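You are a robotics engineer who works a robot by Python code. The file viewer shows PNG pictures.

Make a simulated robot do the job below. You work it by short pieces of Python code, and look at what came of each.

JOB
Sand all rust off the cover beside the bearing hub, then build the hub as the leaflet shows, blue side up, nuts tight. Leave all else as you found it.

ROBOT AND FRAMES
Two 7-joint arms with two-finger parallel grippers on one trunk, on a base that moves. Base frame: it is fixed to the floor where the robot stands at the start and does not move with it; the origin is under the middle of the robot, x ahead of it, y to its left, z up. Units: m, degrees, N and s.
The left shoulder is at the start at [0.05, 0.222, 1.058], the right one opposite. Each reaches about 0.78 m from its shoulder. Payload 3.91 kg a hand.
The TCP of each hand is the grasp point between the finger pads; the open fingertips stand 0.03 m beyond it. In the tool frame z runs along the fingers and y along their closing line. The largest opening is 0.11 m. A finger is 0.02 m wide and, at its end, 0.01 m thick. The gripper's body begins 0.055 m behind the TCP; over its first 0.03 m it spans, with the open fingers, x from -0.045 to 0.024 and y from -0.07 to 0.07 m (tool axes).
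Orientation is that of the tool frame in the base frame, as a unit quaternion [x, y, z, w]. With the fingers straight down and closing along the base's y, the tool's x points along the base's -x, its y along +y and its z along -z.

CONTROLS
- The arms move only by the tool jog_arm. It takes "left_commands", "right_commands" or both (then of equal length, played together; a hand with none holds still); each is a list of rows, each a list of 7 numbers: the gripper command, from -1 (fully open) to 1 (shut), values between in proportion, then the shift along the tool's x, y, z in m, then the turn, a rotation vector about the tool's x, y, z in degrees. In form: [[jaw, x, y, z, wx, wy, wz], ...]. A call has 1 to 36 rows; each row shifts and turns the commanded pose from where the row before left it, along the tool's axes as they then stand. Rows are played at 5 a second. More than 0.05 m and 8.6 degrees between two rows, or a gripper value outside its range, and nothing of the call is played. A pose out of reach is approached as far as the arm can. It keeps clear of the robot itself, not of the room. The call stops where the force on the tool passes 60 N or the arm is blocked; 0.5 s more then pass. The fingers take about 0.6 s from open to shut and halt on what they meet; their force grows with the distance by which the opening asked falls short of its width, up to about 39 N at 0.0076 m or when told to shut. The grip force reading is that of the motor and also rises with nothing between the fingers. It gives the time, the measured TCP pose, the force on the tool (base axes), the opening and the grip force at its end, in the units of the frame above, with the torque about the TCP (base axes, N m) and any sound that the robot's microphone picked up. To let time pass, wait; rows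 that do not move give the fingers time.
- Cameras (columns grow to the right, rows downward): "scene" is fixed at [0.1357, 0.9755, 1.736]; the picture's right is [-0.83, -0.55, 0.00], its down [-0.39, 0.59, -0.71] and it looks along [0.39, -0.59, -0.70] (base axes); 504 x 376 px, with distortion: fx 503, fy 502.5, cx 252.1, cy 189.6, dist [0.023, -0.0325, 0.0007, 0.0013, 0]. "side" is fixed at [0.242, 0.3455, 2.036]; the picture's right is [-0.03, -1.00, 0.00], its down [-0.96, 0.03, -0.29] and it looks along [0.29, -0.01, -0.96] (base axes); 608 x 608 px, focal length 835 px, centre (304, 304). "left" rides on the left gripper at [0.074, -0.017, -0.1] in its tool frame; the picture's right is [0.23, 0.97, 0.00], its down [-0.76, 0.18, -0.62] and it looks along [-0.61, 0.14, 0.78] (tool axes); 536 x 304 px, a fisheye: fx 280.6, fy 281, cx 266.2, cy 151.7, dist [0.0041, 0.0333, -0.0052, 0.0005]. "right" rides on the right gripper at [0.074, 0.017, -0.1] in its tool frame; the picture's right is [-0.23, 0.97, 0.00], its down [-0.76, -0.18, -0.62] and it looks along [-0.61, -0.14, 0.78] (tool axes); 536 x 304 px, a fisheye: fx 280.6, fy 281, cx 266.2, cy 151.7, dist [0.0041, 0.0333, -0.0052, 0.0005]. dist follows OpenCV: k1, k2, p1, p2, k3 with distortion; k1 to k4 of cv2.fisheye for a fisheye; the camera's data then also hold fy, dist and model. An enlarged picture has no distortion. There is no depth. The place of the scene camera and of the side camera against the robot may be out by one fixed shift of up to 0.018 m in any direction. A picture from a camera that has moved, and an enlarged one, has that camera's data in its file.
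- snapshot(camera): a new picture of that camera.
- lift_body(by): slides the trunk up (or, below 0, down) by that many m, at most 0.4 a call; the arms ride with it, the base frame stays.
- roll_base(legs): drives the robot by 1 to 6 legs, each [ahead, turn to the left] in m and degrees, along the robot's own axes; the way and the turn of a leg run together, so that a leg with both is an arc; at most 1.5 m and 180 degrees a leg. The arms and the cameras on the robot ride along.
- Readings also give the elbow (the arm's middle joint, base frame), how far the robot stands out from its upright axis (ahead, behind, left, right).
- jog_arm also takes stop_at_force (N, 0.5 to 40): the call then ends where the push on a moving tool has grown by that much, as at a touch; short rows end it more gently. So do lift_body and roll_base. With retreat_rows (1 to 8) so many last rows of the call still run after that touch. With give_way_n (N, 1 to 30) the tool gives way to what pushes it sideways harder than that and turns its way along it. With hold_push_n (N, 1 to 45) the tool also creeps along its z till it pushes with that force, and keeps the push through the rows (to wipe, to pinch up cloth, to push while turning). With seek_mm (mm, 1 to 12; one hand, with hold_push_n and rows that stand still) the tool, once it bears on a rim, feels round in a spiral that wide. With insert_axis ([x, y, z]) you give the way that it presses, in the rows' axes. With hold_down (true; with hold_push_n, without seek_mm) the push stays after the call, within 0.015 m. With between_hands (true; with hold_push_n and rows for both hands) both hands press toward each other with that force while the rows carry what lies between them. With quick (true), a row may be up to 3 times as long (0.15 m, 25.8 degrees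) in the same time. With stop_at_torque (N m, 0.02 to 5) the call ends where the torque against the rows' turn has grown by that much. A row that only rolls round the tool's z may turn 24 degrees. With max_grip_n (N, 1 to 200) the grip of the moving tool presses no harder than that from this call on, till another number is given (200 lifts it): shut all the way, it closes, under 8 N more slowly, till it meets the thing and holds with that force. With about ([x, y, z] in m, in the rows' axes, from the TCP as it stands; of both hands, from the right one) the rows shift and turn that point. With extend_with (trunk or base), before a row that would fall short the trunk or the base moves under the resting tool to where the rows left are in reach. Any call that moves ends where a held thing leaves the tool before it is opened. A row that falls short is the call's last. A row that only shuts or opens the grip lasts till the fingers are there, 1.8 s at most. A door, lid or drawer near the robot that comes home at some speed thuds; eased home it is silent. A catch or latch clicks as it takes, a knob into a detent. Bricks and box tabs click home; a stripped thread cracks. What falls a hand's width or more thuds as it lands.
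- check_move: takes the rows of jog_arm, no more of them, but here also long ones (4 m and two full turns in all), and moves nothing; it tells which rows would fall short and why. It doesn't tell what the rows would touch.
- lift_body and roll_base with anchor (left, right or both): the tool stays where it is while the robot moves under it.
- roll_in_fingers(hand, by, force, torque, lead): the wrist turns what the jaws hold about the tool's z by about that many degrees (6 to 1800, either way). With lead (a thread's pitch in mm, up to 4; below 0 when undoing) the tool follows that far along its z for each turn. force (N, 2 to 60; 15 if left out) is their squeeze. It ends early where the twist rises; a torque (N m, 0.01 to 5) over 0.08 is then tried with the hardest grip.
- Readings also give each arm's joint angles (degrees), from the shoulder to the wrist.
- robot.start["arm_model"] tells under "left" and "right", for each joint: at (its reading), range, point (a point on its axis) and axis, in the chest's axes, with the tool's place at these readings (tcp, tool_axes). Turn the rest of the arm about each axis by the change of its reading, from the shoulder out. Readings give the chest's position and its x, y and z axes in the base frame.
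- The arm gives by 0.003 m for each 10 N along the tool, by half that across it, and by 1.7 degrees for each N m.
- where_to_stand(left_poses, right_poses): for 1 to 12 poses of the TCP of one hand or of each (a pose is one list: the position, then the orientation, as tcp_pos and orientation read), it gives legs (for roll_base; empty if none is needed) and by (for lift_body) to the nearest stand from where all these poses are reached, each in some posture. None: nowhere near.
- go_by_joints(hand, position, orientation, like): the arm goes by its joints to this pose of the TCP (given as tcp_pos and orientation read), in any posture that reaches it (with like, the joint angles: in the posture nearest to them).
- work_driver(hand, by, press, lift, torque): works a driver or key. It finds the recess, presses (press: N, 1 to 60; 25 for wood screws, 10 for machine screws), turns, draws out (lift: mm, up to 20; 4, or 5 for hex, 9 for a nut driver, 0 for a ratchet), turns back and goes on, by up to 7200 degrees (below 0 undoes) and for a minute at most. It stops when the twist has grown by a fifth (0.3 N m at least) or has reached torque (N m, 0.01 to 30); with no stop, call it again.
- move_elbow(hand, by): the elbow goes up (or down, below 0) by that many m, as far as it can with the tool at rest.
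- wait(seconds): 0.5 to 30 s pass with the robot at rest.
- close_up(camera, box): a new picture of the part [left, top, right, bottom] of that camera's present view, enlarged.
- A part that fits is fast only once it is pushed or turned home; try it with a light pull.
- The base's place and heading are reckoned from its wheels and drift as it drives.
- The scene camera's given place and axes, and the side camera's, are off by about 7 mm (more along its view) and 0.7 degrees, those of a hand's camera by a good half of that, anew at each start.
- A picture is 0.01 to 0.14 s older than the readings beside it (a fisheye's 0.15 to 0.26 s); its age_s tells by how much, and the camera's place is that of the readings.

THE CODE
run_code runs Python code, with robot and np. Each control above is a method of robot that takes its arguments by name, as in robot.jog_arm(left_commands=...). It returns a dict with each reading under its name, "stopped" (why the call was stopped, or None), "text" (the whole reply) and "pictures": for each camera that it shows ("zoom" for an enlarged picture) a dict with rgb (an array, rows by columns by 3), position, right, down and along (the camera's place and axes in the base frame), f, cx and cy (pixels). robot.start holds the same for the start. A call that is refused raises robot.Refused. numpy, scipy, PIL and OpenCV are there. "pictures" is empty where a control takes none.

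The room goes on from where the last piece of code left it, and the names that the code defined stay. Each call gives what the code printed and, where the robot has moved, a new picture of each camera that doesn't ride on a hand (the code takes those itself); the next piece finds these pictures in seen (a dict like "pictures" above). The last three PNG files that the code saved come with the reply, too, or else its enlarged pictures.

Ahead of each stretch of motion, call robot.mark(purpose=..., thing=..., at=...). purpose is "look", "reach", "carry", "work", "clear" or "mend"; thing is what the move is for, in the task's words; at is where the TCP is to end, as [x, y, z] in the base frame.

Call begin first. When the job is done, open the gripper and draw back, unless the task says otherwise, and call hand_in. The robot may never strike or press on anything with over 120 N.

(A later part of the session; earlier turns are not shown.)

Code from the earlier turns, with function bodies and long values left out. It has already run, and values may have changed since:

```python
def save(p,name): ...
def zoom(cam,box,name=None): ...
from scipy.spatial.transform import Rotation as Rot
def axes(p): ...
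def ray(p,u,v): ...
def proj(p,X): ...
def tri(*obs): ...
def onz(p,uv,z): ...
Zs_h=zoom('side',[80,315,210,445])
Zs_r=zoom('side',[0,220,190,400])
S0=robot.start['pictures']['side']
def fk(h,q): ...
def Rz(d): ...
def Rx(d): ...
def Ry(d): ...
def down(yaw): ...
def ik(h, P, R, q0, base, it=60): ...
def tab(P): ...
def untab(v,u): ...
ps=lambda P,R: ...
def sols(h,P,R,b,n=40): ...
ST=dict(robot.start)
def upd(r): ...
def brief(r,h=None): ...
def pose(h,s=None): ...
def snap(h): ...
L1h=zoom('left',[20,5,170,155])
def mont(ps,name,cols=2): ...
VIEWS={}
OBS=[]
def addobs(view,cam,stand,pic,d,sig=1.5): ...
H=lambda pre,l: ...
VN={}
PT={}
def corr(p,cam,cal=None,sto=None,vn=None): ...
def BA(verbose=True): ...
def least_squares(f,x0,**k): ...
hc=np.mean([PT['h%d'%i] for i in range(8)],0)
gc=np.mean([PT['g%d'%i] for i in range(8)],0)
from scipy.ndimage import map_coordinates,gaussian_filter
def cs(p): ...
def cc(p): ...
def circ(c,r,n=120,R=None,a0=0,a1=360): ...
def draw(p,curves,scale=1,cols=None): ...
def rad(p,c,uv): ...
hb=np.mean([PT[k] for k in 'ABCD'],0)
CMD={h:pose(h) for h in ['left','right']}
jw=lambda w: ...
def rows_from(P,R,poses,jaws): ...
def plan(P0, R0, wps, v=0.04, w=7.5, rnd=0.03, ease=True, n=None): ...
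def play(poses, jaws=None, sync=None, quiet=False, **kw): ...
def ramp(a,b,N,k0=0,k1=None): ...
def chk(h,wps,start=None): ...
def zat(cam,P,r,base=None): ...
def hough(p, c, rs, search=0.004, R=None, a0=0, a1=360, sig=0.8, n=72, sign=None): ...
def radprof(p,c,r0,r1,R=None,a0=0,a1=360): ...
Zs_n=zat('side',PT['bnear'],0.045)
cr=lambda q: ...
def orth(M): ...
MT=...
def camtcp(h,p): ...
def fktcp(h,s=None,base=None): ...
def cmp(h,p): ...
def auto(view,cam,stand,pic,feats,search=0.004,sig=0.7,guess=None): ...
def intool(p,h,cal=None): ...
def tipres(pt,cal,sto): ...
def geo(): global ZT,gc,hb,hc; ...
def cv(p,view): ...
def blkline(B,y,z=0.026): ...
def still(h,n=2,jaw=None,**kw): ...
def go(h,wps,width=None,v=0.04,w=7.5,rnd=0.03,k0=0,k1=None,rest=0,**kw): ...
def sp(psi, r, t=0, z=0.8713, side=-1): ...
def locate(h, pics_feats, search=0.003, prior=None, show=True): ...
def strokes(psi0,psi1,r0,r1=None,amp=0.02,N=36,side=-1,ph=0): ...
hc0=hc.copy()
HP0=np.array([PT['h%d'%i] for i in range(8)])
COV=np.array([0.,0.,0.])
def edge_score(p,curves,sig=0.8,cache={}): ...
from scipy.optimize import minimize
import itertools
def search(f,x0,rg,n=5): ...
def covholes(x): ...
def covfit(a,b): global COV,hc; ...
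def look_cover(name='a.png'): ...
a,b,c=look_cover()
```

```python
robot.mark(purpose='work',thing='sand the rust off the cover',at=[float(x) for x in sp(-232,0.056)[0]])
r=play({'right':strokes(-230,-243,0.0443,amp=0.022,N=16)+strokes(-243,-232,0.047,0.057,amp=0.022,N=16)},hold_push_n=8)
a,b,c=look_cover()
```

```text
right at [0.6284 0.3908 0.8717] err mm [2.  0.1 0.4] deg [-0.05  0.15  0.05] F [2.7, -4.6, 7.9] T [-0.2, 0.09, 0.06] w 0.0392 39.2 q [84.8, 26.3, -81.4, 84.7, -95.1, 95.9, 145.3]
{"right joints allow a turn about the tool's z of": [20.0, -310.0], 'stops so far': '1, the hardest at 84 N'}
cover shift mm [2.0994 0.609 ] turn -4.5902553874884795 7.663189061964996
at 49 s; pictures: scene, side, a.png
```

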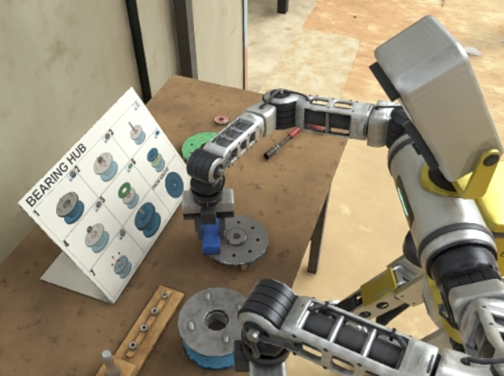

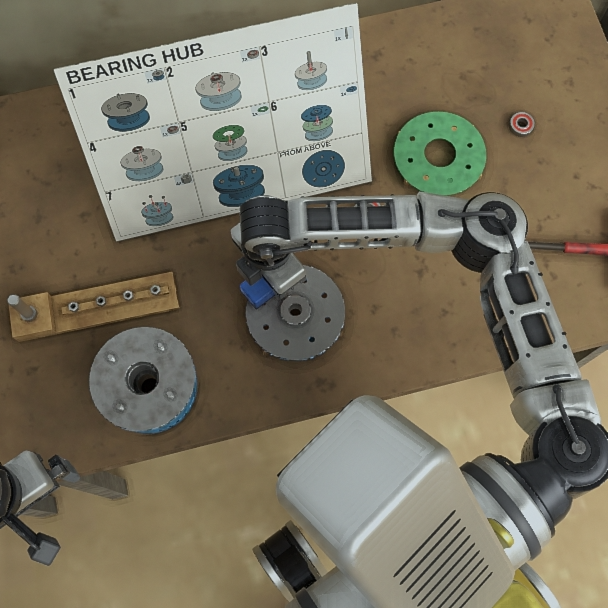

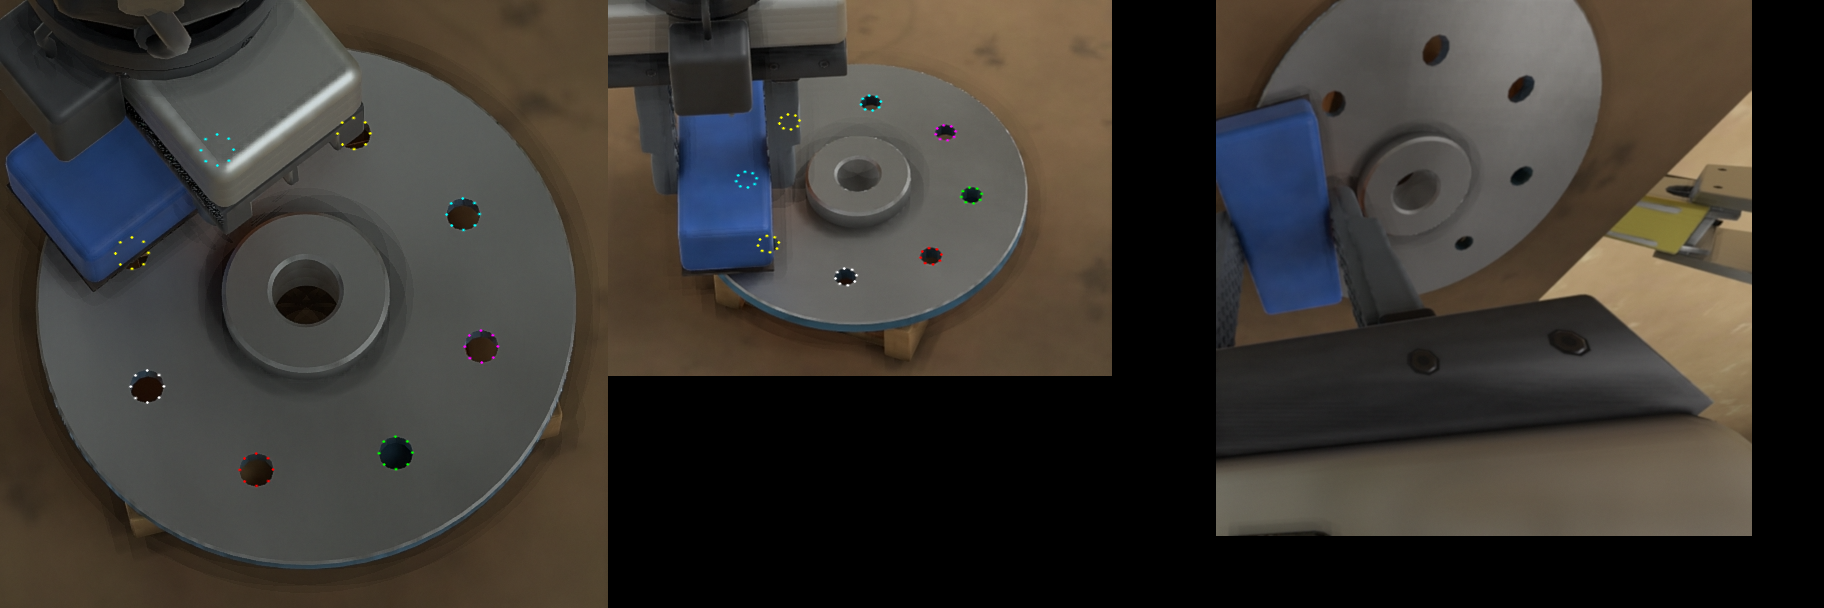

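```python
CMD['right']=(np.r_[CMD['right'][0][:2],0.869],CMD['right'][1])
robot.mark(purpose='carry',thing='sanding block',at=[0.567,0.183,0.843])
P0=CMD['right'][0]
wps=[(P0+[0,0,0.03],down(-226)),([0.612,0.33,0.915],down(-140)),([0.585,0.24,0.905],down(-40)),([0.567,0.183,0.875],down(41.1)),([0.567,0.183,0.855],down(41.1))]
r=go('right',wps,v=0.03,w=15,rnd=0.02,quick=True,rest=2)
a=zat('side',hc,0.08);b=zat('scene',hc,0.08);a2=zat('side',hc,0.04);b2=zat('scene',hc,0.04);covfit(a,b)
mont([a,a2,b,b2],'a.png')
```

```text
right at [0.5685 0.1856 0.8539] err mm [ 1.5  2.6 -1.1] deg [-0.15  0.07  0.12] F [-0.3, 0.5, -0.9] T [-0.01, 0.0, -0.04] w 0.0392 39.0 q [73.7, 66.6, -75.7, 132.0, -95.2, 93.8, -121.2]
{'left_mean force': [-0.38, -0.11, 0.06], 'right_mean force': [0.21, 0.21, -1.34], "right joints allow a turn about the tool's z of": [290.0, -50.0], 'stops so far': '1, the hardest at 84 N'}
cover shift mm [2.1054 0.6194] turn -4.59037369671568 10.38507119234395
at 54 s; pictures: scene, side, a.png
```

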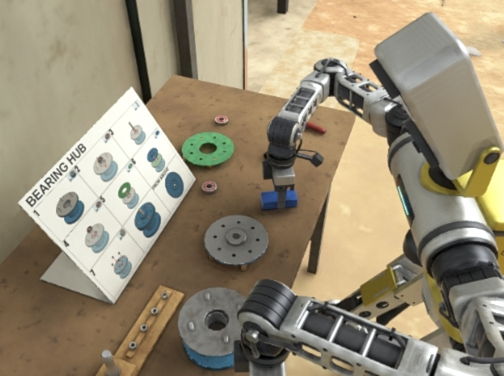

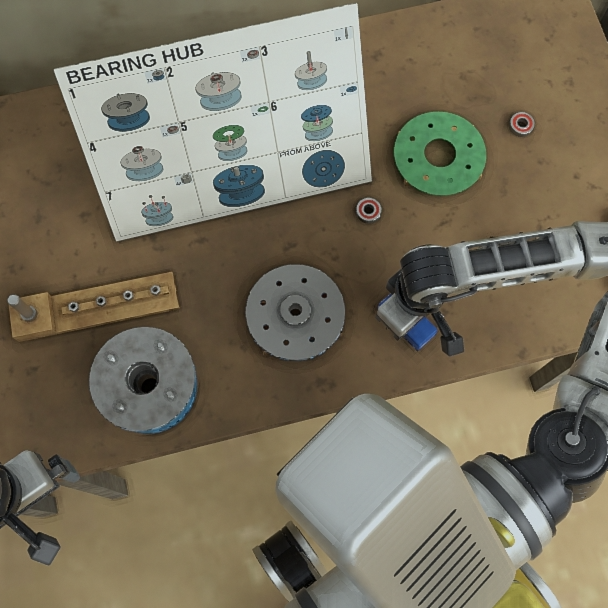

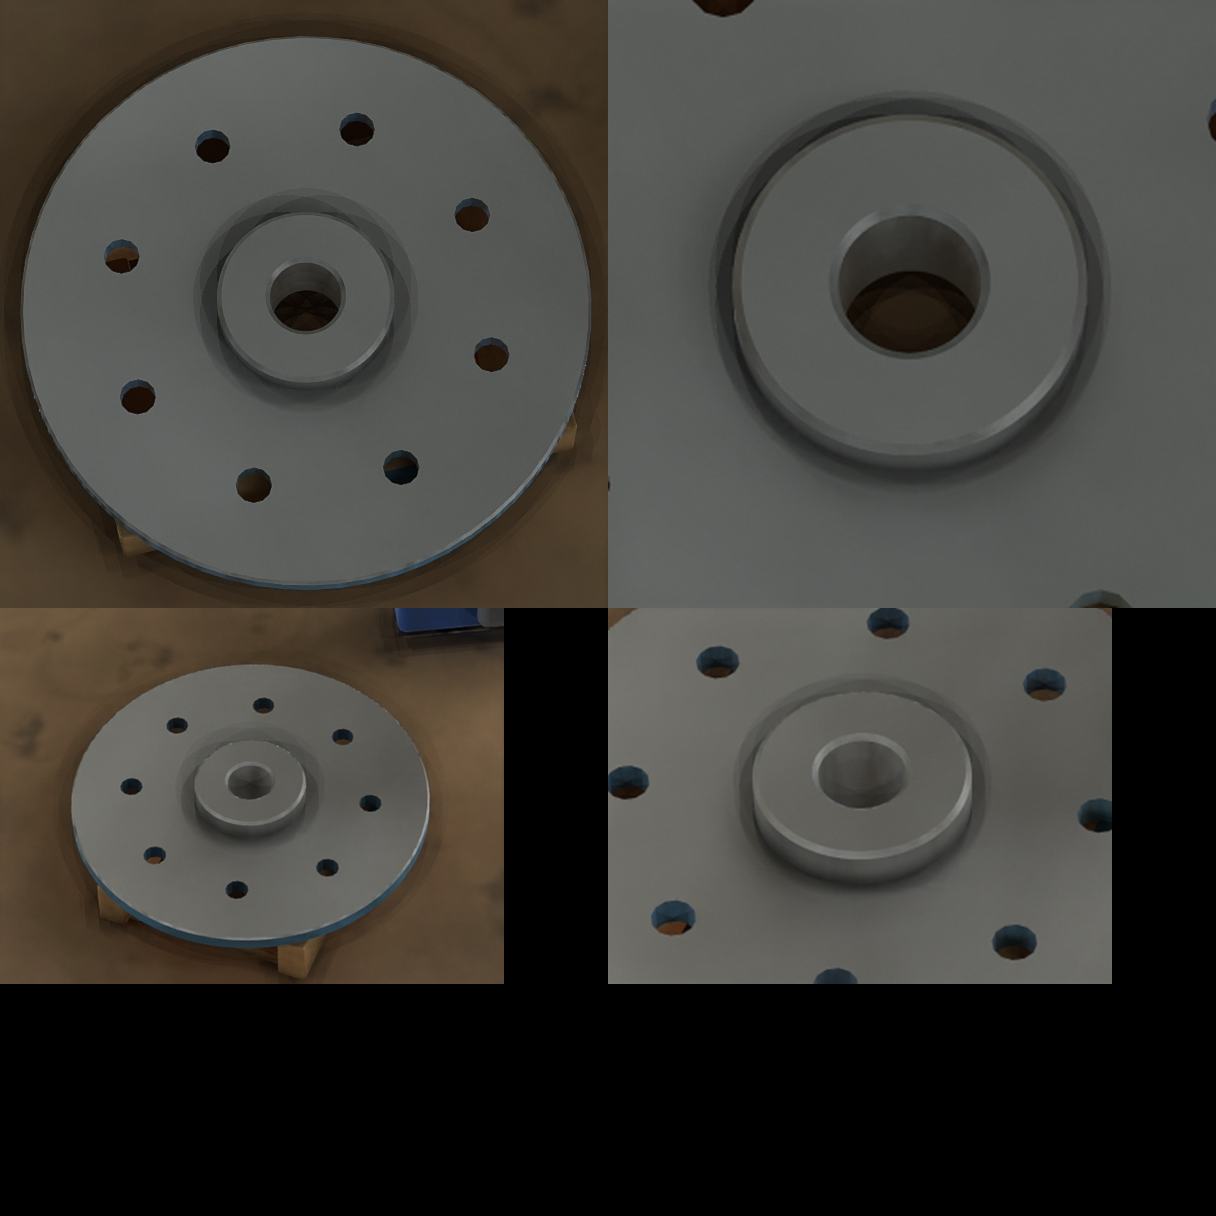

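```python
p=snap('right');cmp('right',p);c=zat('right',hc,0.06,p)
w_=zoom('scene',[330,150,504,376])
e1=onz(cs(S0),(0,497),0.8); e2=onz(cs(S0),(608,345),0.8);print(e1,e2)
def ring(z,r): return circ([0.1665,0.188,z],r,40)
mont([c,draw(cc(w_),[ring(0.8,0.12),ring(0.8,0.2),np.linspace(e1,e2,60),np.array([[0.1665,0.188,z] for z in np.arange(0.3,1.3,0.1)])],2)],'a.png')
```

```text
right cam [-0.86 -0.43  1.33  0.28 -0.02  0.01] fk [-0.85 -2.12 -2.87  0.08 -0.03 -0.03] cmd [-1.5  -2.6   1.1   0.15 -0.07 -0.12]
[0.3164 0.7875 0.8   ] [ 0.5296 -0.1236  0.8   ]
at 54 s; pictures: none, as the robot has not moved
```

View /workdir/runs/start0/a.png

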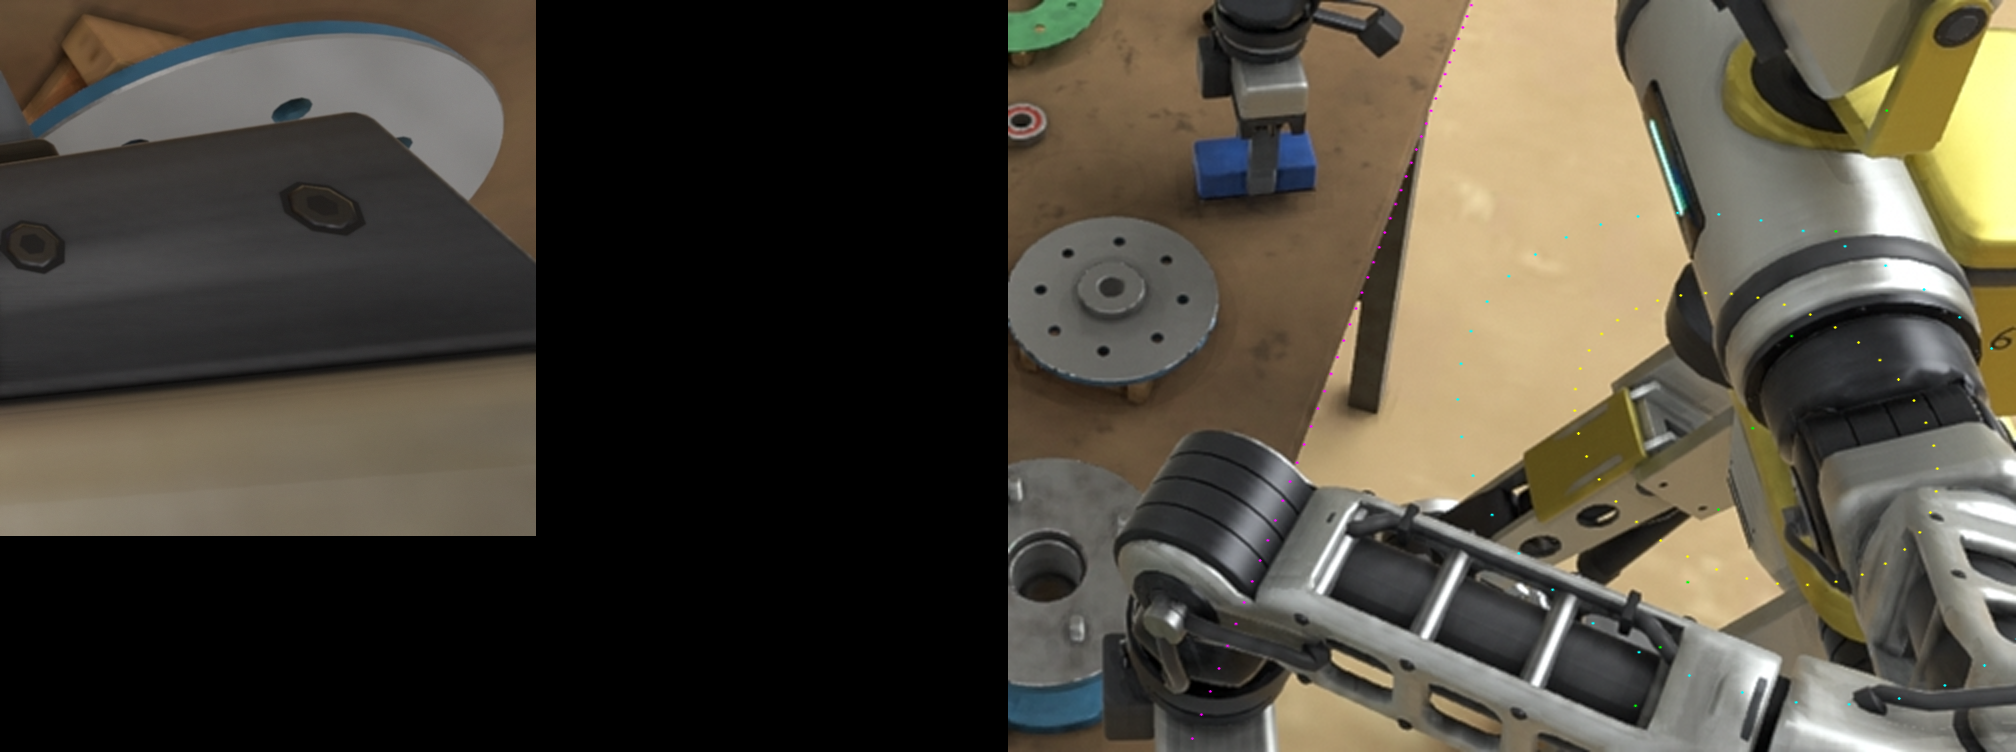

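```python
CMD['right']=(CMD['right'][0]+[0.001,0.002,0],CMD['right'][1])
robot.mark(purpose='carry',thing='sanding block',at=[0.567,0.183,0.843])
ps_=plan(*CMD['right'],[([0.567,0.183,0.839],down(41.1))],0.003,ease=False)
r=play({'right':ps_},stop_at_force=3)
CMD['right']=(np.array([0.567,0.183,CMD['right'][0][2]]),down(41.1))
robot.mark(purpose='clear',thing='sanding block',at=[0.59,0.185,0.92])
ps_=[CMD['right']]*2+plan(*CMD['right'],[([0.567,0.183,0.885],down(41.1)),([0.60,0.185,0.92],down(25))],0.03,rnd=0.02)
r=play({'right':ps_},{'right':jw(0.062)})
q=cs(Zs_h)
for dz in (0,0.004,0.006,0.007,0.008,0.009,0.010): print(dz,radprof(q,hb-[0,0,dz],0.016,0.028,a0=-60,a1=120))
q=cv(L1h,'L1')
for dz in (0,0.006,0.007,0.008,0.009,0.010): print('L',dz,radprof(q,hb-[0,0,dz],0.016,0.028,a0=-70,a1=50))
```

```text
right at [0.5682 0.1831 0.8416] err mm [1.2 0.1 2.6] deg [-0.15  0.07  0.12] F [-0.3, 0.4, 0.7] T [0.06, -0.03, 0.01] w 0.0392 38.5 q [72.1, 66.9, -76.6, 132.1, -97.3, 92.2, -121.4]
{"right joints allow a turn about the tool's z of": [290.0, -50.0], 'stops so far': '1, the hardest at 84 N', 'stopped in row 6 (right hand)': "the force on the tool changed by as much as was asked; the commanded pose now lies on the row's line, as far along as the tool got"}
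STOPPED stopped in row 6 (right hand): the force on the tool changed by as much as was asked; the commanded pose now lies on the row's line, as far along as the tool got
right at [0.5999 0.1841 0.9208] err mm [-0.1 -0.9  0.8] deg [0.15 0.39 0.41] F [-0.2, -0.3, -0.6] T [-0.02, -0.04, -0.01] w 0.0621 0.0 q [81.2, 66.0, -68.8, 124.7, -85.0, 102.7, -111.0]
{"right joints allow a turn about the tool's z of": [280.0, -60.0], 'stops so far': '1, the hardest at 84 N'}
0 [(np.float64(18.3), np.float64(8.8)), (np.float64(19.9), np.float64(9.9)), (np.float64(24.0), np.float64(19.1))]
0.004 [(np.float64(19.5), np.float64(11.2)), (np.float64(21.1), np.float64(12.8)), (np.float64(25.1), np.float64(12.1)), (np.float64(26.7), np.float64(3.4))]
0.006 [(np.float64(20.0), np.float64(14.1)), (np.float64(21.6), np.float64(15.5)), (np.float64(25.7), np.float64(9.9))]
0.007 [(np.float64(20.3), np.float64(15.0)), (np.float64(21.8), np.float64(14.4)), (np.float64(26.0), np.float64(9.3))]
0.008 [(np.float64(20.5), np.float64(15.1)), (np.float64(22.1), np.float64(12.2)), (np.float64(26.3), np.float64(9.0))]
0.009 [(np.float64(20.7), np.float64(13.3)), (np.float64(22.4), np.float64(10.5)), (np.float64(26.6), np.float64(8.6))]
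0.01 [(np.float64(21.0), np.float64(11.9)), (np.float64(22.7), np.float64(9.4)), (np.float64(26.2), np.float64(4.0)), (np.float64(26.9), np.float64(8.1))]
L 0 [(np.float64(16.2), np.float64(5.8)), (np.float64(23.7), np.float64(15.3)), (np.float64(26.1), np.float64(5.4))]
L 0.006 [(np.float64(18.4), np.float64(11.8)), (np.float64(21.0), np.float64(14.1))]
L 0.007 [(np.float64(19.3), np.float64(13.0)), (np.float64(21.8), np.float64(14.1))]
L 0.008 [(np.float64(20.1), np.float64(13.3)), (np.float64(22.6), np.float64(13.1))]
L 0.009 [(np.float64(21.0), np.float64(13.1)), (np.float64(23.5), np.float64(11.7))]
L 0.01 [(np.float64(21.8), np.float64(11.9)), (np.float64(24.5), np.float64(10.0))]
at 58 s; pictures: scene, side
```

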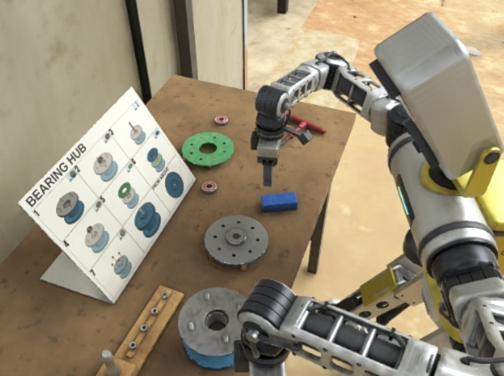

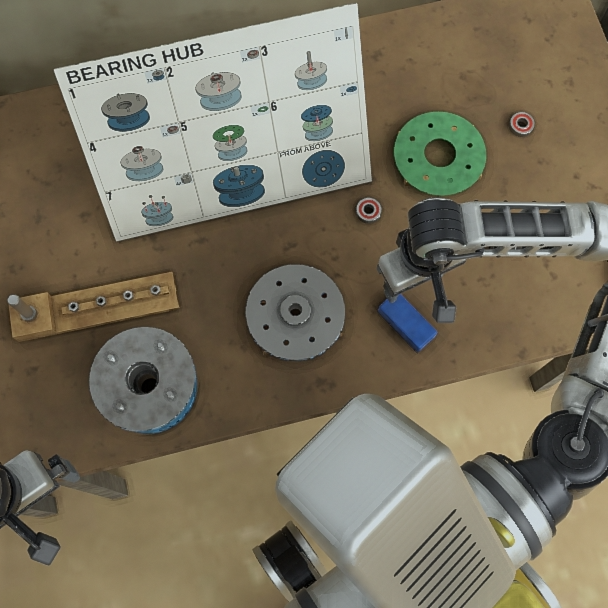

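```python
for i,h_ in enumerate(covholes(COV)): PT['c%d'%i]=h_.copy()
auto('side','side',None,a,{'c%d'%i:[0.0046] for i in range(8)},0.001);auto('scene','scene',None,b,{'c%d'%i:[0.0046] for i in range(8)},0.001)
robot.mark(purpose='reach',thing='first bearing',at=[0.755,0.236,0.836])
old=np.array(ST['robot x, y, heading'])
r=upd(robot.roll_base(legs=[[0.085,0]]));print(r['stopped'],r['robot x, y, heading'],r['chest position'],r['trunk travel left (down, up)'])
for h in CMD: CMD[h]=pose(h)
print(CMD['right'][0])
r=go('right',[([0.745,0.2335,0.885],down(13))],v=0.03,rest=3)
p=snap('right');cmp('right',p);pl=snap('left');cmp('left',pl);mont([p,pl],'a.png')
```

```text
c0 [ 0.  -0.1  0. ] 6.5; c1 [-0.1 -0.1  0. ] 5.9; c2 [ 0.  -0.1  0. ] 6.1; c3 [-0.1 -0.1  0. ] 6.6; c4 [-0.1 -0.1  0. ] 6.7; c5 [0.  0.1 0. ] 6.6; c6 [-0.1  0.1  0. ] 6.0; c7 [ 0.1 -0.1  0. ] 6.6; 
c0 [0.2 0.  0. ] 6.9; c1 [0.1 0.  0. ] 6.6; c2 [ 0.1 -0.1  0. ] 6.0; c3 [ 0.1 -0.2  0. ] 6.3; c4 [ 0.1 -0.1  0. ] 6.8; c5 [0.2 0.1 0. ] 6.7; c6 [0.1 0.2 0. ] 6.3; c7 [0.3 0.  0. ] 7.1; 
None [0.2333, 0.2349, 35.6] [0.2329, 0.237, 1.0597] [-0.302, 0.18]
[0.6667 0.2326 0.921 ]
right at [0.7461 0.2326 0.886 ] err mm [ 1.1 -0.9  1. ] deg [-0.24  0.09 -0.03] F [-0.3, 0.2, 0.1] T [-0.01, -0.04, -0.01] w 0.0621 0.0 q [77.2, 64.4, -71.3, 108.9, -92.8, 98.6, -114.0]
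{'left_mean force': [-0.15, 0.56, -0.02], 'right_mean force': [0.15, -0.15, -0.17], "right joints allow a turn about the tool's z of": [280.0, -50.0], 'stops so far': '1, the hardest at 84 N'}
right cam [0.57 1.31 1.94 0.16 0.03 0.09] fk [-67.94 -48.49  -2.99   0.16   0.06   0.04] cmd [-1.1   0.9  -1.    0.24 -0.09  0.03]
left cam [-1.98 -1.    0.14 -0.02 -0.07  0.06] fk [-67.21 -50.18  -2.95  -0.03  -0.03   0.09] cmd [-0.2 -0.1 -0.1  0.   0.   0. ]
at 61 s; pictures: scene, side, a.png
```

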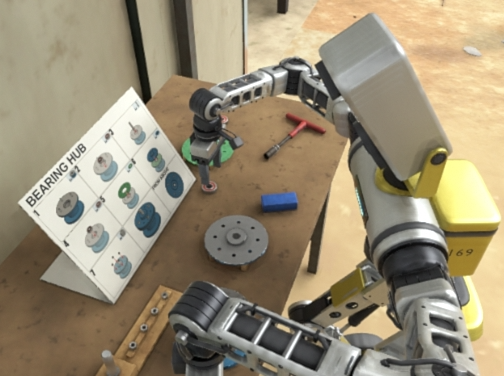

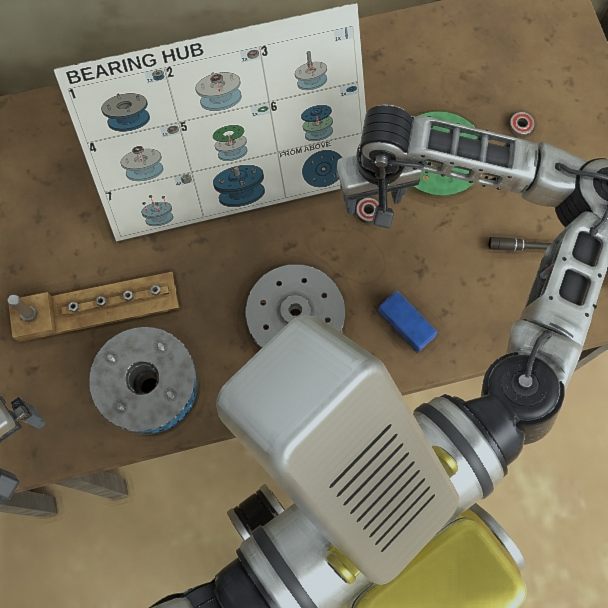

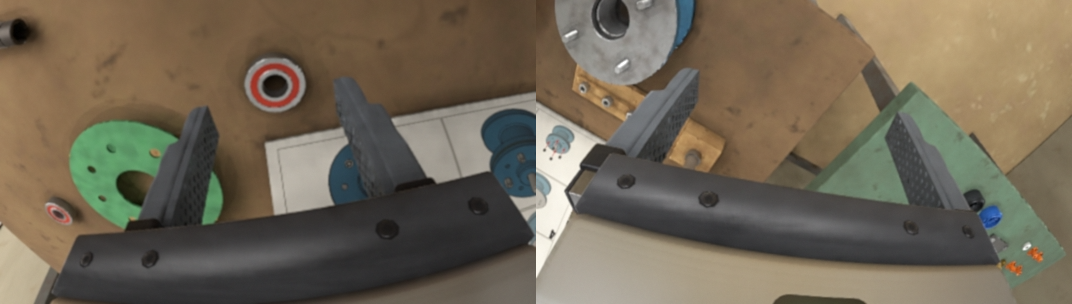

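```python
R5n=zat('right',PT['bnear'],0.035,p);R5f=zat('right',PT['bfar'],0.05,p);R5g=zat('right',gc,0.075,p)
L5h=zat('left',hb,0.08,pl);L5n=zat('left',PT['n2'],0.07,pl);L5s=zat('left',PT['shaft']-[0,0,0.04],0.06,pl)
print(radprof(cs(Zs_n),PT['bnear'],0.004,0.024))
BR=[0.01635,0.0115]
CUR='B'
ims=[auto('R5','right','B',R5n,{'bnear':BR},0.006),auto('R5','right','B',R5f,{'bfar':BR},0.008),auto('R5','right','B',R5g,{k:[0.0046] for k in['g1','g2','g3','g4']},0.005,sig=1.2)]
cl=lambda q:corr(q,'left')
ims+=[draw(cl(L5h),[circ(PT[k],0.0035,12) for k in 'ABCD']+[circ(hb,0.024,40)]),draw(cl(L5n),[circ(PT[k],0.004,12) for k in['n1','n2','n3','n4']]),draw(cl(L5s),[circ(PT['shaft'],0.008,20)])]
mont(ims,'a.png',3)
```

```text
[(np.float64(8.7), np.float64(33.0)), (np.float64(11.2), np.float64(17.6)), (np.float64(11.7), np.float64(14.6)), (np.float64(16.3), np.float64(27.5)), (np.float64(19.5), np.float64(13.4)), (np.float64(19.9), np.float64(19.0))]
bnear [1.  0.6 0. ] 5.9; 
bfar [ 3.3 -0.4  0. ] 5.3; 
g1 [2. 0. 0.] 5.4; g2 [ 1.8 -0.1  0. ] 6.1; g3 [1.8 0.  0. ] 5.4; g4 [1.4 0.1 0. ] 5.3;
at 61 s; pictures: a.png
```

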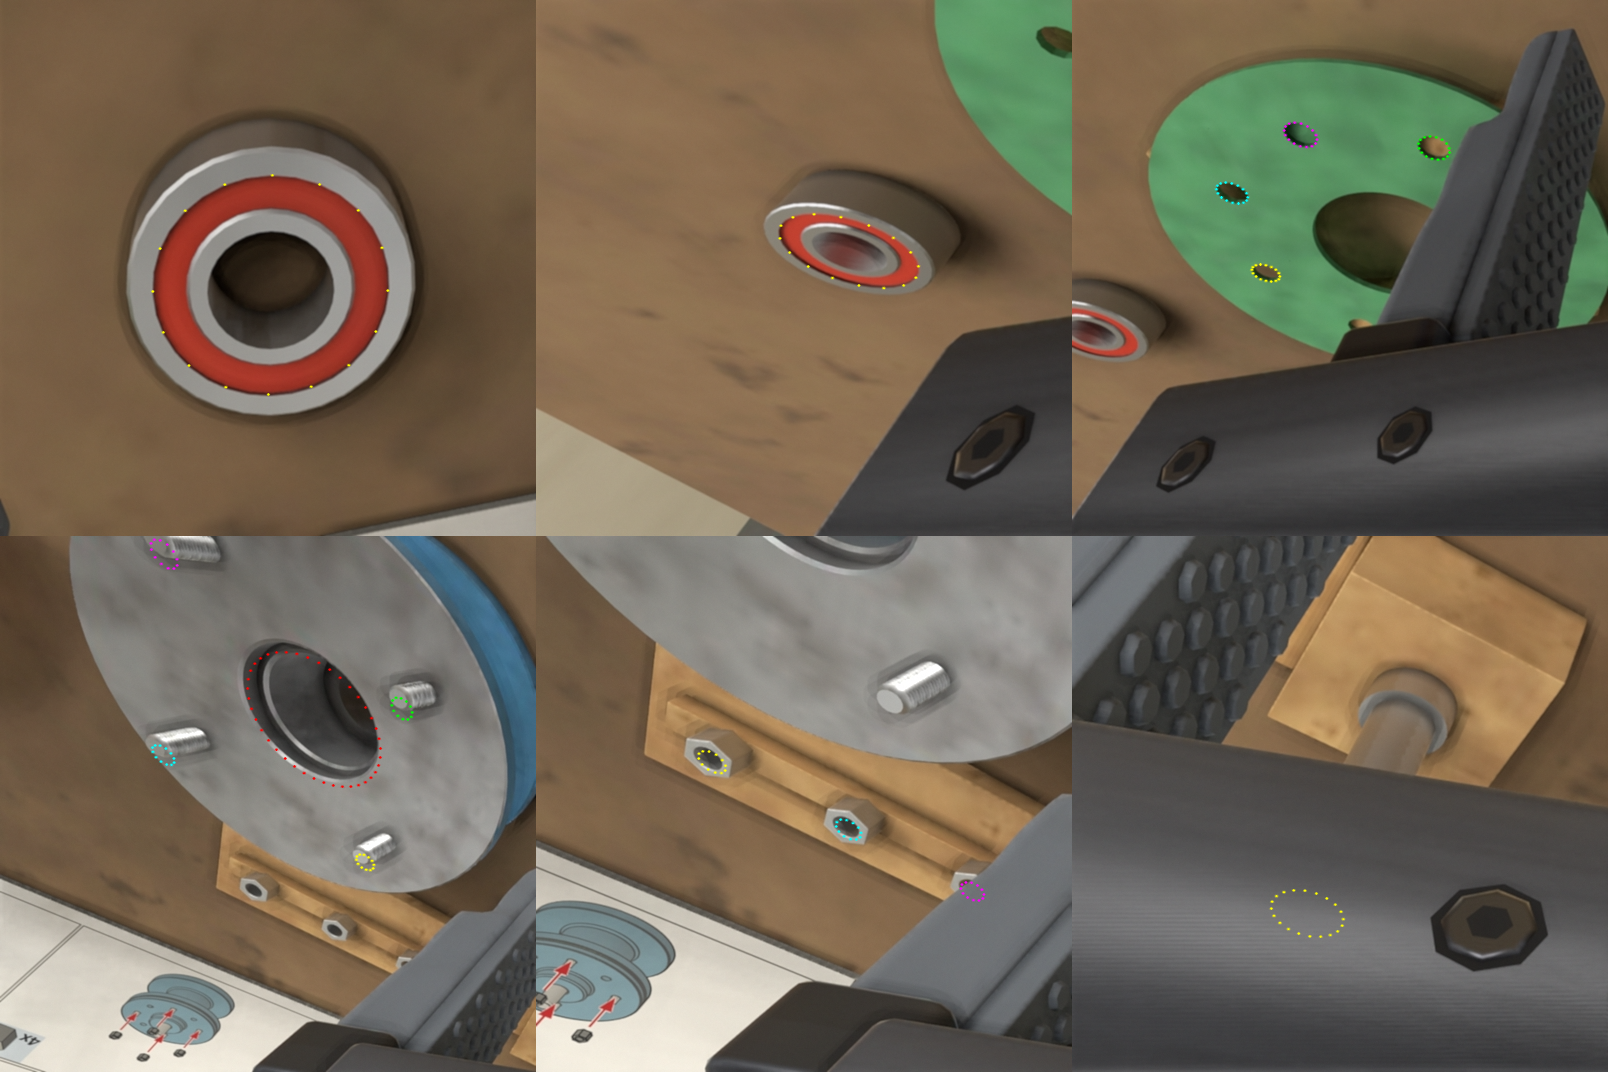

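```python
addobs('L5','left','B',L5h,dict(A=(363,322),B=(160,213),D=(399,160),bore=(309,173)))
addobs('L5','left','B',L5n,dict(A=(353,164),n1=(172,222),n2=(310,289)))
BA(False)
print(radprof(cv(L5n,'L5'),PT['A'],0.002,0.006),radprof(cv(L5n,'L5'),PT['n1'],0.002,0.009),radprof(cs(Zs_r),PT['shaft'],0.004,0.011))
RAD={**{k:[0.0034] for k in 'ABCD'},'bore':[0.0241],**{'n%d'%i:[0.0041] for i in(1,2,3,4)},**{'h%d'%i:[0.0046] for i in range(8)},**{'g%d'%i:[0.0046] for i in range(8)},'bfar':BR,'bnear':BR,'boss':[0.0103]}
ch=[]
for i,(v,pic,k,uv,sg) in enumerate(OBS):
    if k in RAD and sg==1.5 and pic is not S0:
        q=cv(pic,v);c0=onz(q,uv,PT[k][2]);px=np.linalg.norm(c0-q['position'])/q['f']
        c_,s=hough(q,c0,RAD[k],2*px,n=36);uv2=proj(q,c_)[0]
        if np.linalg.norm(uv2-uv)<3: OBS[i]=(v,pic,k,uv2,0.8 if k not in 'ABCD' else 1.2)
        else: ch.append((v,k,np.round(uv2-uv,1)))
print(ch);BA();geo()
```

```text
[(np.float64(2.5), np.float64(6.4)), (np.float64(3.6), np.float64(7.6)), (np.float64(4.6), np.float64(3.1)), (np.float64(5.6), np.float64(2.4))] [(np.float64(4.0), np.float64(14.1)), (np.float64(6.7), np.float64(7.9))] [(np.float64(8.1), np.float64(8.5))]
[('scene', 'A', array([-0.8, -3.3])), ('scene', 'C', array([1.8, 3.5])), ('scene', 'D', array([ 0.3, -3.4])), ('R1', 'boss', array([-1.4,  3. ])), ('L5', 'A', array([-1.9, -2.9])), ('L5', 'B', array([-3.8, -2.7])), ('L5', 'bore', array([3.4, 6.1]))]
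cost 43.24553700064365 n 420 [('scene', 'boss', array([-1.6, -0.5])), ('L5', 'A', array([-2.1, -2.7])), ('L5', 'bore', array([1.7, 5.7]))]
side [ -6.2   9.2 -11.9] [-0.26  0.05 -0.99] sd [3.8 4.3 2.2] [0.19 0.17 0.11]
scene [ 14.4  -1.7 -10.6] [ 0.42 -0.31 -0.49] sd [2.9 2.5 2.8] [0.11 0.14 0.14]
left [ 1.2  3.3 -1.4] [-0.12  0.18 -0.16] sd [0.4 0.5 0.5] [0.17 0.13 0.11]
right [-3.3 -1.   9.7] [-0.21  0.08  0.11] sd [0.3 0.4 0.4] [0.13 0.1  0.09]
{'A': array([-0.0002, -0.0023,  0.0037]), 'S': array([-0.0024, -0.0029,  0.007 ])}
{'L0': array([ 0.11,  0.18,  0.13,  0.  , -0.03,  0.03]), 'R0': array([-0.13, -0.2 , -0.15, -0.01,  0.02, -0.01]), 'R1': array([-0.35, -0.14,  0.38, -0.01, -0.06,  0.02]), 'L1': array([ 0.25, -0.3 ,  0.13, -0.02, -0.02, -0.02]), 'R2': array([ 0.09,  0.44,  0.2 ,  0.04,  0.02, -0.01]), 'R5': array([-0.24, -0.29, -0.47,  0.  ,  0.03,  0.01]), 'L5': array([ 0.37,  0.3 , -0.29,  0.02,  0.02,  0.  ])}
A [0.4996 0.6168 0.8895] [0.9 0.8 0.7]
B [0.5161 0.5474 0.8894] [0.9 0.8 0.7]
C [0.4458 0.5311 0.8895] [0.8 0.8 0.7]
D [0.4295 0.601  0.8894] [0.8 0.8 0.7]
bfar [ 0.9069 -0.0229  0.8119] [1.3 1.2 1. ]
bnear [0.7551 0.2359 0.8119] [0.9 0.8 0.9]
bore [0.4726 0.5738 0.8695] [0.9 0.8 0.9]
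boss [0.5802 0.3539 0.8375] [0.9 0.7 1. ]
c0 [0.6308 0.3405 0.8284] [0.8 0.7 1. ]
c1 [0.6066 0.3102 0.8285] [0.8 0.7 1. ]
c2 [0.568  0.3057 0.8285] [0.8 0.7 1. ]
c3 [0.5376 0.33   0.8286] [0.8 0.7 1. ]
c4 [0.5332 0.3685 0.8285] [0.8 0.7 1. ]
c5 [0.5573 0.3989 0.8285] [0.8 0.7 0.9]
c6 [0.5959 0.4033 0.8285] [0.8 0.7 0.9]
c7 [0.6264 0.3791 0.8285] [0.8 0.7 0.9]
dred [ 0.6889 -0.0711  0.8103] [1.9 1.9 2.8]
dtip [0.6961 0.0473 0.8112] [1.5 1.5 1.8]
g3 [0.8017 0.1045 0.8179] [1.  1.  0.9]
h3 [0.5377 0.326  0.8285] [0.8 0.7 0.8]
k1 [0.5884 0.2264 0.8   ] [1.  0.9 1.5]
k2 [0.5213 0.167  0.8   ] [1.  1.1 1.5]
n1 [0.619  0.5686 0.8269] [0.9 0.9 0.9]
n2 [0.6105 0.6098 0.8269] [0.9 0.9 0.9]
n3 [0.6019 0.6509 0.8269] [0.9 1.  0.9]
n4 [0.5935 0.692  0.8269] [1.  1.  0.9]
shaft [0.5797 0.7556 0.905 ] [1.2 1.2 1.1]
cover [0.5799 0.354  0.8286] 0.05069833725534527 gasket [0.8508 0.1175 0.818 ] hub [0.4727 0.5741 0.8695] table 0.7994939538830131
at 61 s; pictures: none, as the robot has not moved
```

```python
def vtcp(h,pic,view):
    V=VIEWS[view];q=dict(pic);o=np.array(pic['position']);R=axes(pic);vn=VN[view]
    R=Rot.from_rotvec(vn[3:]).as_matrix()@R@MT[h][1].T;return o+vn[:3]-R@MT[h][0],R
Pv,Rv=vtcp('right',R5n,'R5');print((Pv-CMD['right'][0])*1000,np.degrees(Rot.from_matrix(Rv@CMD['right'][1].T).as_rotvec()))
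CMD['right']=(Pv,CMD['right'][1])
tg=np.r_[PT['bnear'][:2],0.8365]
robot.mark(purpose='reach',thing='first bearing',at=[float(x) for x in tg])
r=go('right',[(tg+[0,0,0.02],down(13)),(tg,down(13))],width=0.056,v=0.02,rnd=0.01,rest=2)
if not r['stopped']: r=still('right',1,1.0)
r=still('right',1,quiet=True)
p=snap('right');cmp('right',p);Zb=zat('right',PT['bnear'],0.035,p)
def inhand(h,pic,c0,rs,rg=(0.002,0.002,0.002),tilt=None,n=5,**k):
    q=intool(pic,h)
    def f(x):
        R=np.eye(3) if tilt is None else Rx(x[3])@Ry(x[4])
        return edge_score(q,[circ(np.array(x[:3])+R@np.array([0,0,dz]),r,90,R,**k) for r,dz in rs])
    x,s=search(f,list(c0)+([] if tilt is None else [0,0]),list(rg)+([] if tilt is None else [tilt,tilt]),n if tilt is None else 3)
    R=np.eye(3) if tilt is None else Rx(x[3])@Ry(x[4])
    return x,s,draw(q,[circ(np.array(x[:3])+R@np.array([0,0,dz]),r,40,R) for r,dz in rs])
BRS=[(0.01635,0),(0.0115,0),(0.0087,0)]
x,s,im=inhand('right',Zb,[0,0,0.0245],BRS);print(x*1000,s)
mont([im,zat('scene',PT['bnear'],0.04)],'b.png')
```

```text
[1.3723 0.1364 2.4218] [-0.0819  0.1539  0.0679]
right at [0.7543 0.2365 0.8343] err mm [-0.8  0.6 -2.2] deg [-0.35  0.07 -0.14] F [-0.7, 0.2, -0.3] T [0.03, 0.02, 0.0] w 0.056 0.0 q [71.5, 63.5, -74.0, 106.2, -97.9, 92.0, -115.8]
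{'left_mean force': [-0.13, 0.07, -0.08], 'right_mean force': [-0.05, -0.05, -0.01], "right joints allow a turn about the tool's z of": [290.0, -50.0], 'stops so far': '1, the hardest at 84 N'}
right at [0.7544 0.2365 0.8343] err mm [-0.7  0.6 -2.2] deg [-0.35  0.07 -0.14] F [0.3, 0.8, 0.0] T [-0.01, 0.0, -0.03] w 0.0388 39.0 q [71.5, 63.5, -74.0, 106.2, -97.9, 91.9, -115.8]
{'left_mean force': [0.07, 0.02, -0.1], 'right_mean force': [0.02, 0.31, 0.24], "right joints allow a turn about the tool's z of": [290.0, -50.0], 'stops so far': '1, the hardest at 84 N'}
{'left_mean force': [0.15, 0.26, 0.4], 'right_mean force': [0.18, 0.1, -0.1], "right joints allow a turn about the tool's z of": [290.0, -50.0], 'stops so far': '1, the hardest at 84 N'}
right cam [-0.23 -0.62  0.74  0.19  0.04  0.06] fk [-67.54 -50.71  -3.77   0.01   0.11  -0.  ] cmd [ 0.66 -0.64  2.2   0.35 -0.07  0.14]
[-0.3835  0.0006 23.5813] 5.458029146737884
at 64 s; pictures: scene, side, b.png
```

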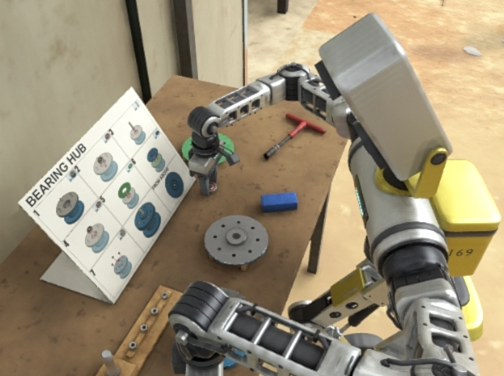

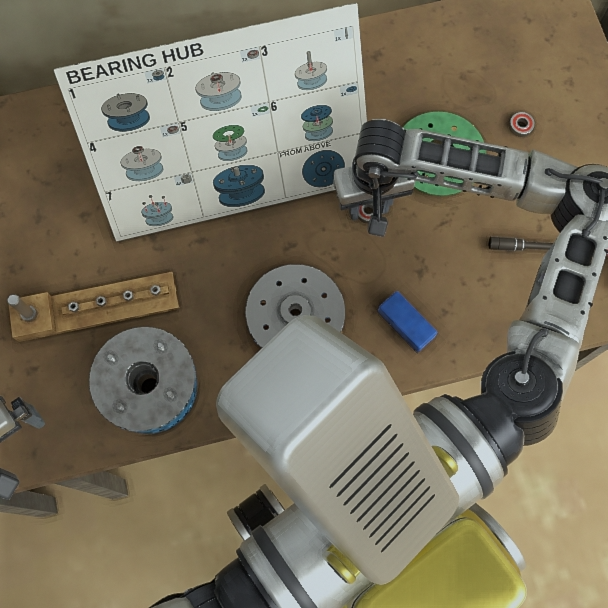

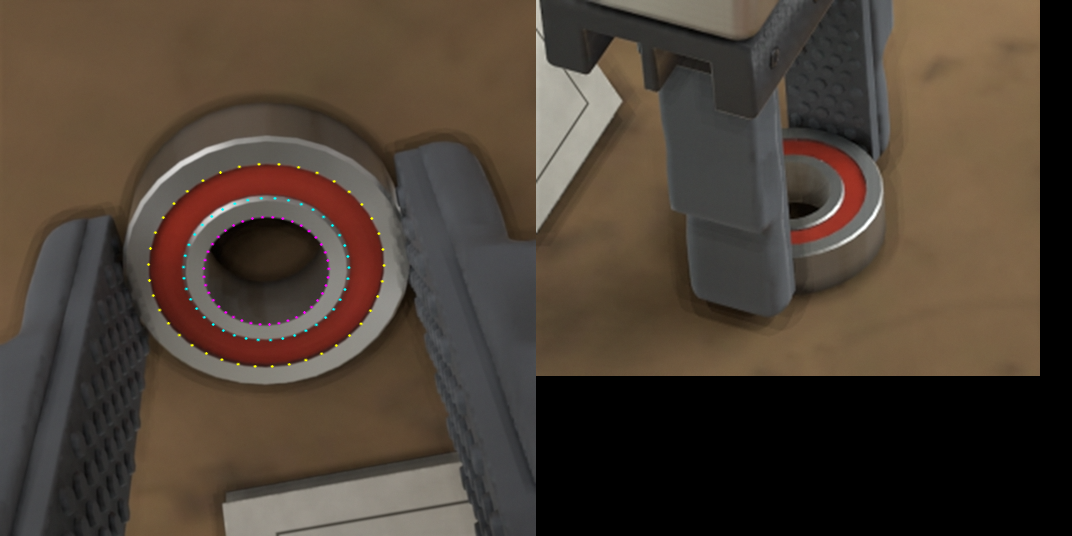

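```python
BH=x.copy()
BASE=(0.2333,0.236,35.6,1.0595)
q0=np.array(ST['left_joint angles']);tgt=np.array([0.555,0.755,1.0])
def sim(h,q0,q1):
    B=Rz(BASE[2]);o=np.array([BASE[0],BASE[1],BASE[3]])
    for t in np.linspace(0,1,9):
        q=q0+(q1-q0)*t;P,R,pts,_=fk(h,q);print(round(t,2),B@P+o,'z',np.round(B@R[:,2],2),'elbow',np.round(B@pts[3]+o,2),'wrist',np.round(B@pts[5]+o,2))
for seed in ([93,25,-93,55,95,-88,5],[110,25,-125,55,120,-76,5]):
    q1,e,el=ik('left',tgt,down(13),seed,BASE);print(np.round(q1),e);sim('left',q0,q1)
chk('left',[(tgt,down(13)),([0.58,0.7556,0.905],down(13))])
```

```text
[ 105.   30.  -92.   59.   98. -102.    7.] 1.3997776588120941e-05
0.0 [0.3602 0.7285 1.0158] z [ 0. -0. -1.] elbow [0.07 0.69 1.22] wrist [0.36 0.73 1.21]
0.12 [0.3025 0.794  1.0197] z [ 0.14 -0.04 -0.99] elbow [0.01 0.68 1.18] wrist [0.28 0.8  1.21]
0.25 [0.2654 0.8303 0.9892] z [ 0.27 -0.12 -0.96] elbow [-0.02  0.69  1.12] wrist [0.21 0.85 1.17]
0.38 [0.2694 0.8426 0.9418] z [ 0.36 -0.23 -0.9 ] elbow [-0.01  0.7   1.06] wrist [0.2  0.89 1.11]
0.5 [0.3143 0.8356 0.9015] z [ 0.38 -0.35 -0.85] elbow [0.03 0.72 1.02] wrist [0.24 0.9  1.06]
0.62 [0.3833 0.8147 0.885 ] z [ 0.33 -0.44 -0.84] elbow [0.09 0.73 1.  ] wrist [0.32 0.9  1.04]
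0.75 [0.455  0.788  0.8966] z [ 0.22 -0.42 -0.88] elbow [0.16 0.74 1.01] wrist [0.41 0.87 1.06]
0.88 [0.5145 0.7658 0.9347] z [ 0.09 -0.28 -0.96] elbow [0.23 0.73 1.06] wrist [0.5  0.82 1.12]
1.0 [0.555 0.755 1.   ] z [ 0.  0. -1.] elbow [0.28 0.7  1.13] wrist [0.56 0.75 1.19]
[ 120.   26. -124.   59.  123.  -89.    2.] 3.798360738761902e-06
0.0 [0.3602 0.7285 1.0158] z [ 0. -0. -1.] elbow [0.07 0.69 1.22] wrist [0.36 0.73 1.21]
0.12 [0.3003 0.79   1.0097] z [ 0.17 -0.1  -0.98] elbow [0.01 0.68 1.18] wrist [0.27 0.81 1.2 ]
0.25 [0.2718 0.8175 0.9682] z [ 0.33 -0.23 -0.92] elbow [-0.02  0.69  1.11] wrist [0.21 0.86 1.14]
0.38 [0.2926 0.817  0.9156] z [ 0.43 -0.38 -0.82] elbow [-0.01  0.7   1.05] wrist [0.21 0.89 1.07]
0.5 [0.353  0.7952 0.8783] z [ 0.43 -0.52 -0.74] elbow [0.04 0.72 1.01] wrist [0.27 0.89 1.02]
0.62 [0.4264 0.7622 0.8679] z [ 0.34 -0.6  -0.73] elbow [0.11 0.74 1.01] wrist [0.36 0.88 1.01]
0.75 [0.4897 0.7346 0.8824] z [ 0.19 -0.56 -0.81] elbow [0.18 0.74 1.04] wrist [0.45 0.84 1.04]
0.88 [0.5333 0.7305 0.9221] z [ 0.07 -0.35 -0.93] elbow [0.24 0.72 1.11] wrist [0.52 0.8  1.1 ]
1.0 [0.555 0.755 1.   ] z [ 0.  0. -1.] elbow [0.28 0.68 1.19] wrist [0.56 0.75 1.19]
left hand would fall short: row 3, 4 (row 3: joint 1, 2 at its end (1 is at the shoulder); short by 0.027 m and 2.0 degrees; another posture of the arm reaches the last pose; with extend_with the robot looks for a place from which the rows are in reach)
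at 64 s; pictures: scene, side
```

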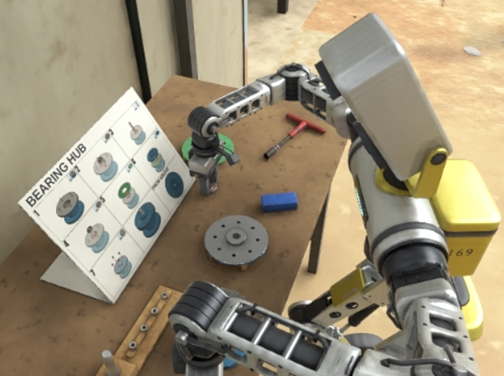

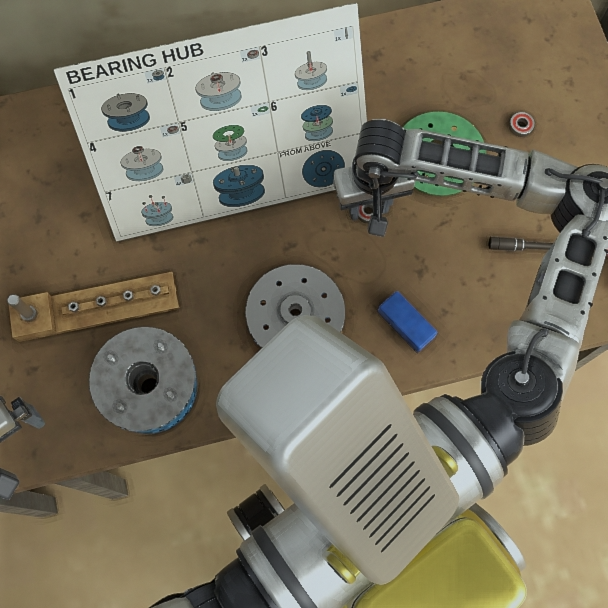

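```python
tgt=np.array([0.555,0.765,1.0])
q1,e,el=ik('left',tgt,down(13),[93,25,-93,55,95,-88,5],BASE)
robot.mark(purpose='reach',thing='shaft',at=[float(x) for x in tgt])
try:
    r=upd(robot.go_by_joints(hand='left',position=[float(x) for x in tgt],orientation=[float(x) for x in Rot.from_matrix(down(13)).as_quat()],like=[float(x) for x in q1]));print(r['text'])
    CMD['left']=(tgt.copy(),down(13))
except robot.Refused as ex: print('refused',ex)
```

```text
time: 68.6
left_tcp_pos: [0.5558, 0.7641, 1.0007]
left_orientation: [-0.113, 0.994, -0.001, 0.0]
left_contact_force: [-0.7, -0.5, 0.2]
left_ft_torque: [0.04, -0.04, -0.02]
left_gripper_width: 0.1101
left_grasp_force: 0.1
left_joint angles: [102.1, 29.6, -85.7, 56.2, 93.2, -104.3, 4.6]
left_elbow: [0.2814, 0.7042, 1.1161]
right_tcp_pos: [0.7543, 0.2367, 0.8344]
right_orientation: [-0.112, 0.994, -0.003, -0.001]
right_contact_force: [-0.2, 0.0, 0.5]
right_ft_torque: [-0.02, -0.02, -0.01]
right_gripper_width: 0.0388
right_grasp_force: 39.4
right_joint angles: [71.9, 63.5, -74.3, 106.2, -97.7, 91.9, -115.8]
right_elbow: [0.6705, -0.0388, 1.0182]
trunk travel left (down, up): [-0.302, 0.18]
robot x, y, heading: [0.2337, 0.2352, 35.6]
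stands out: [0.617, 0.293, 0.414, 0.547]
chest position: [0.2339, 0.237, 1.0592]
chest axes: [[0.813, 0.5822, 0.0], [-0.5822, 0.813, 0.0], [0.0, 0.0, 1.0]]
stops so far: 1, the hardest at 84 N
at 69 s; pictures: scene, side
```

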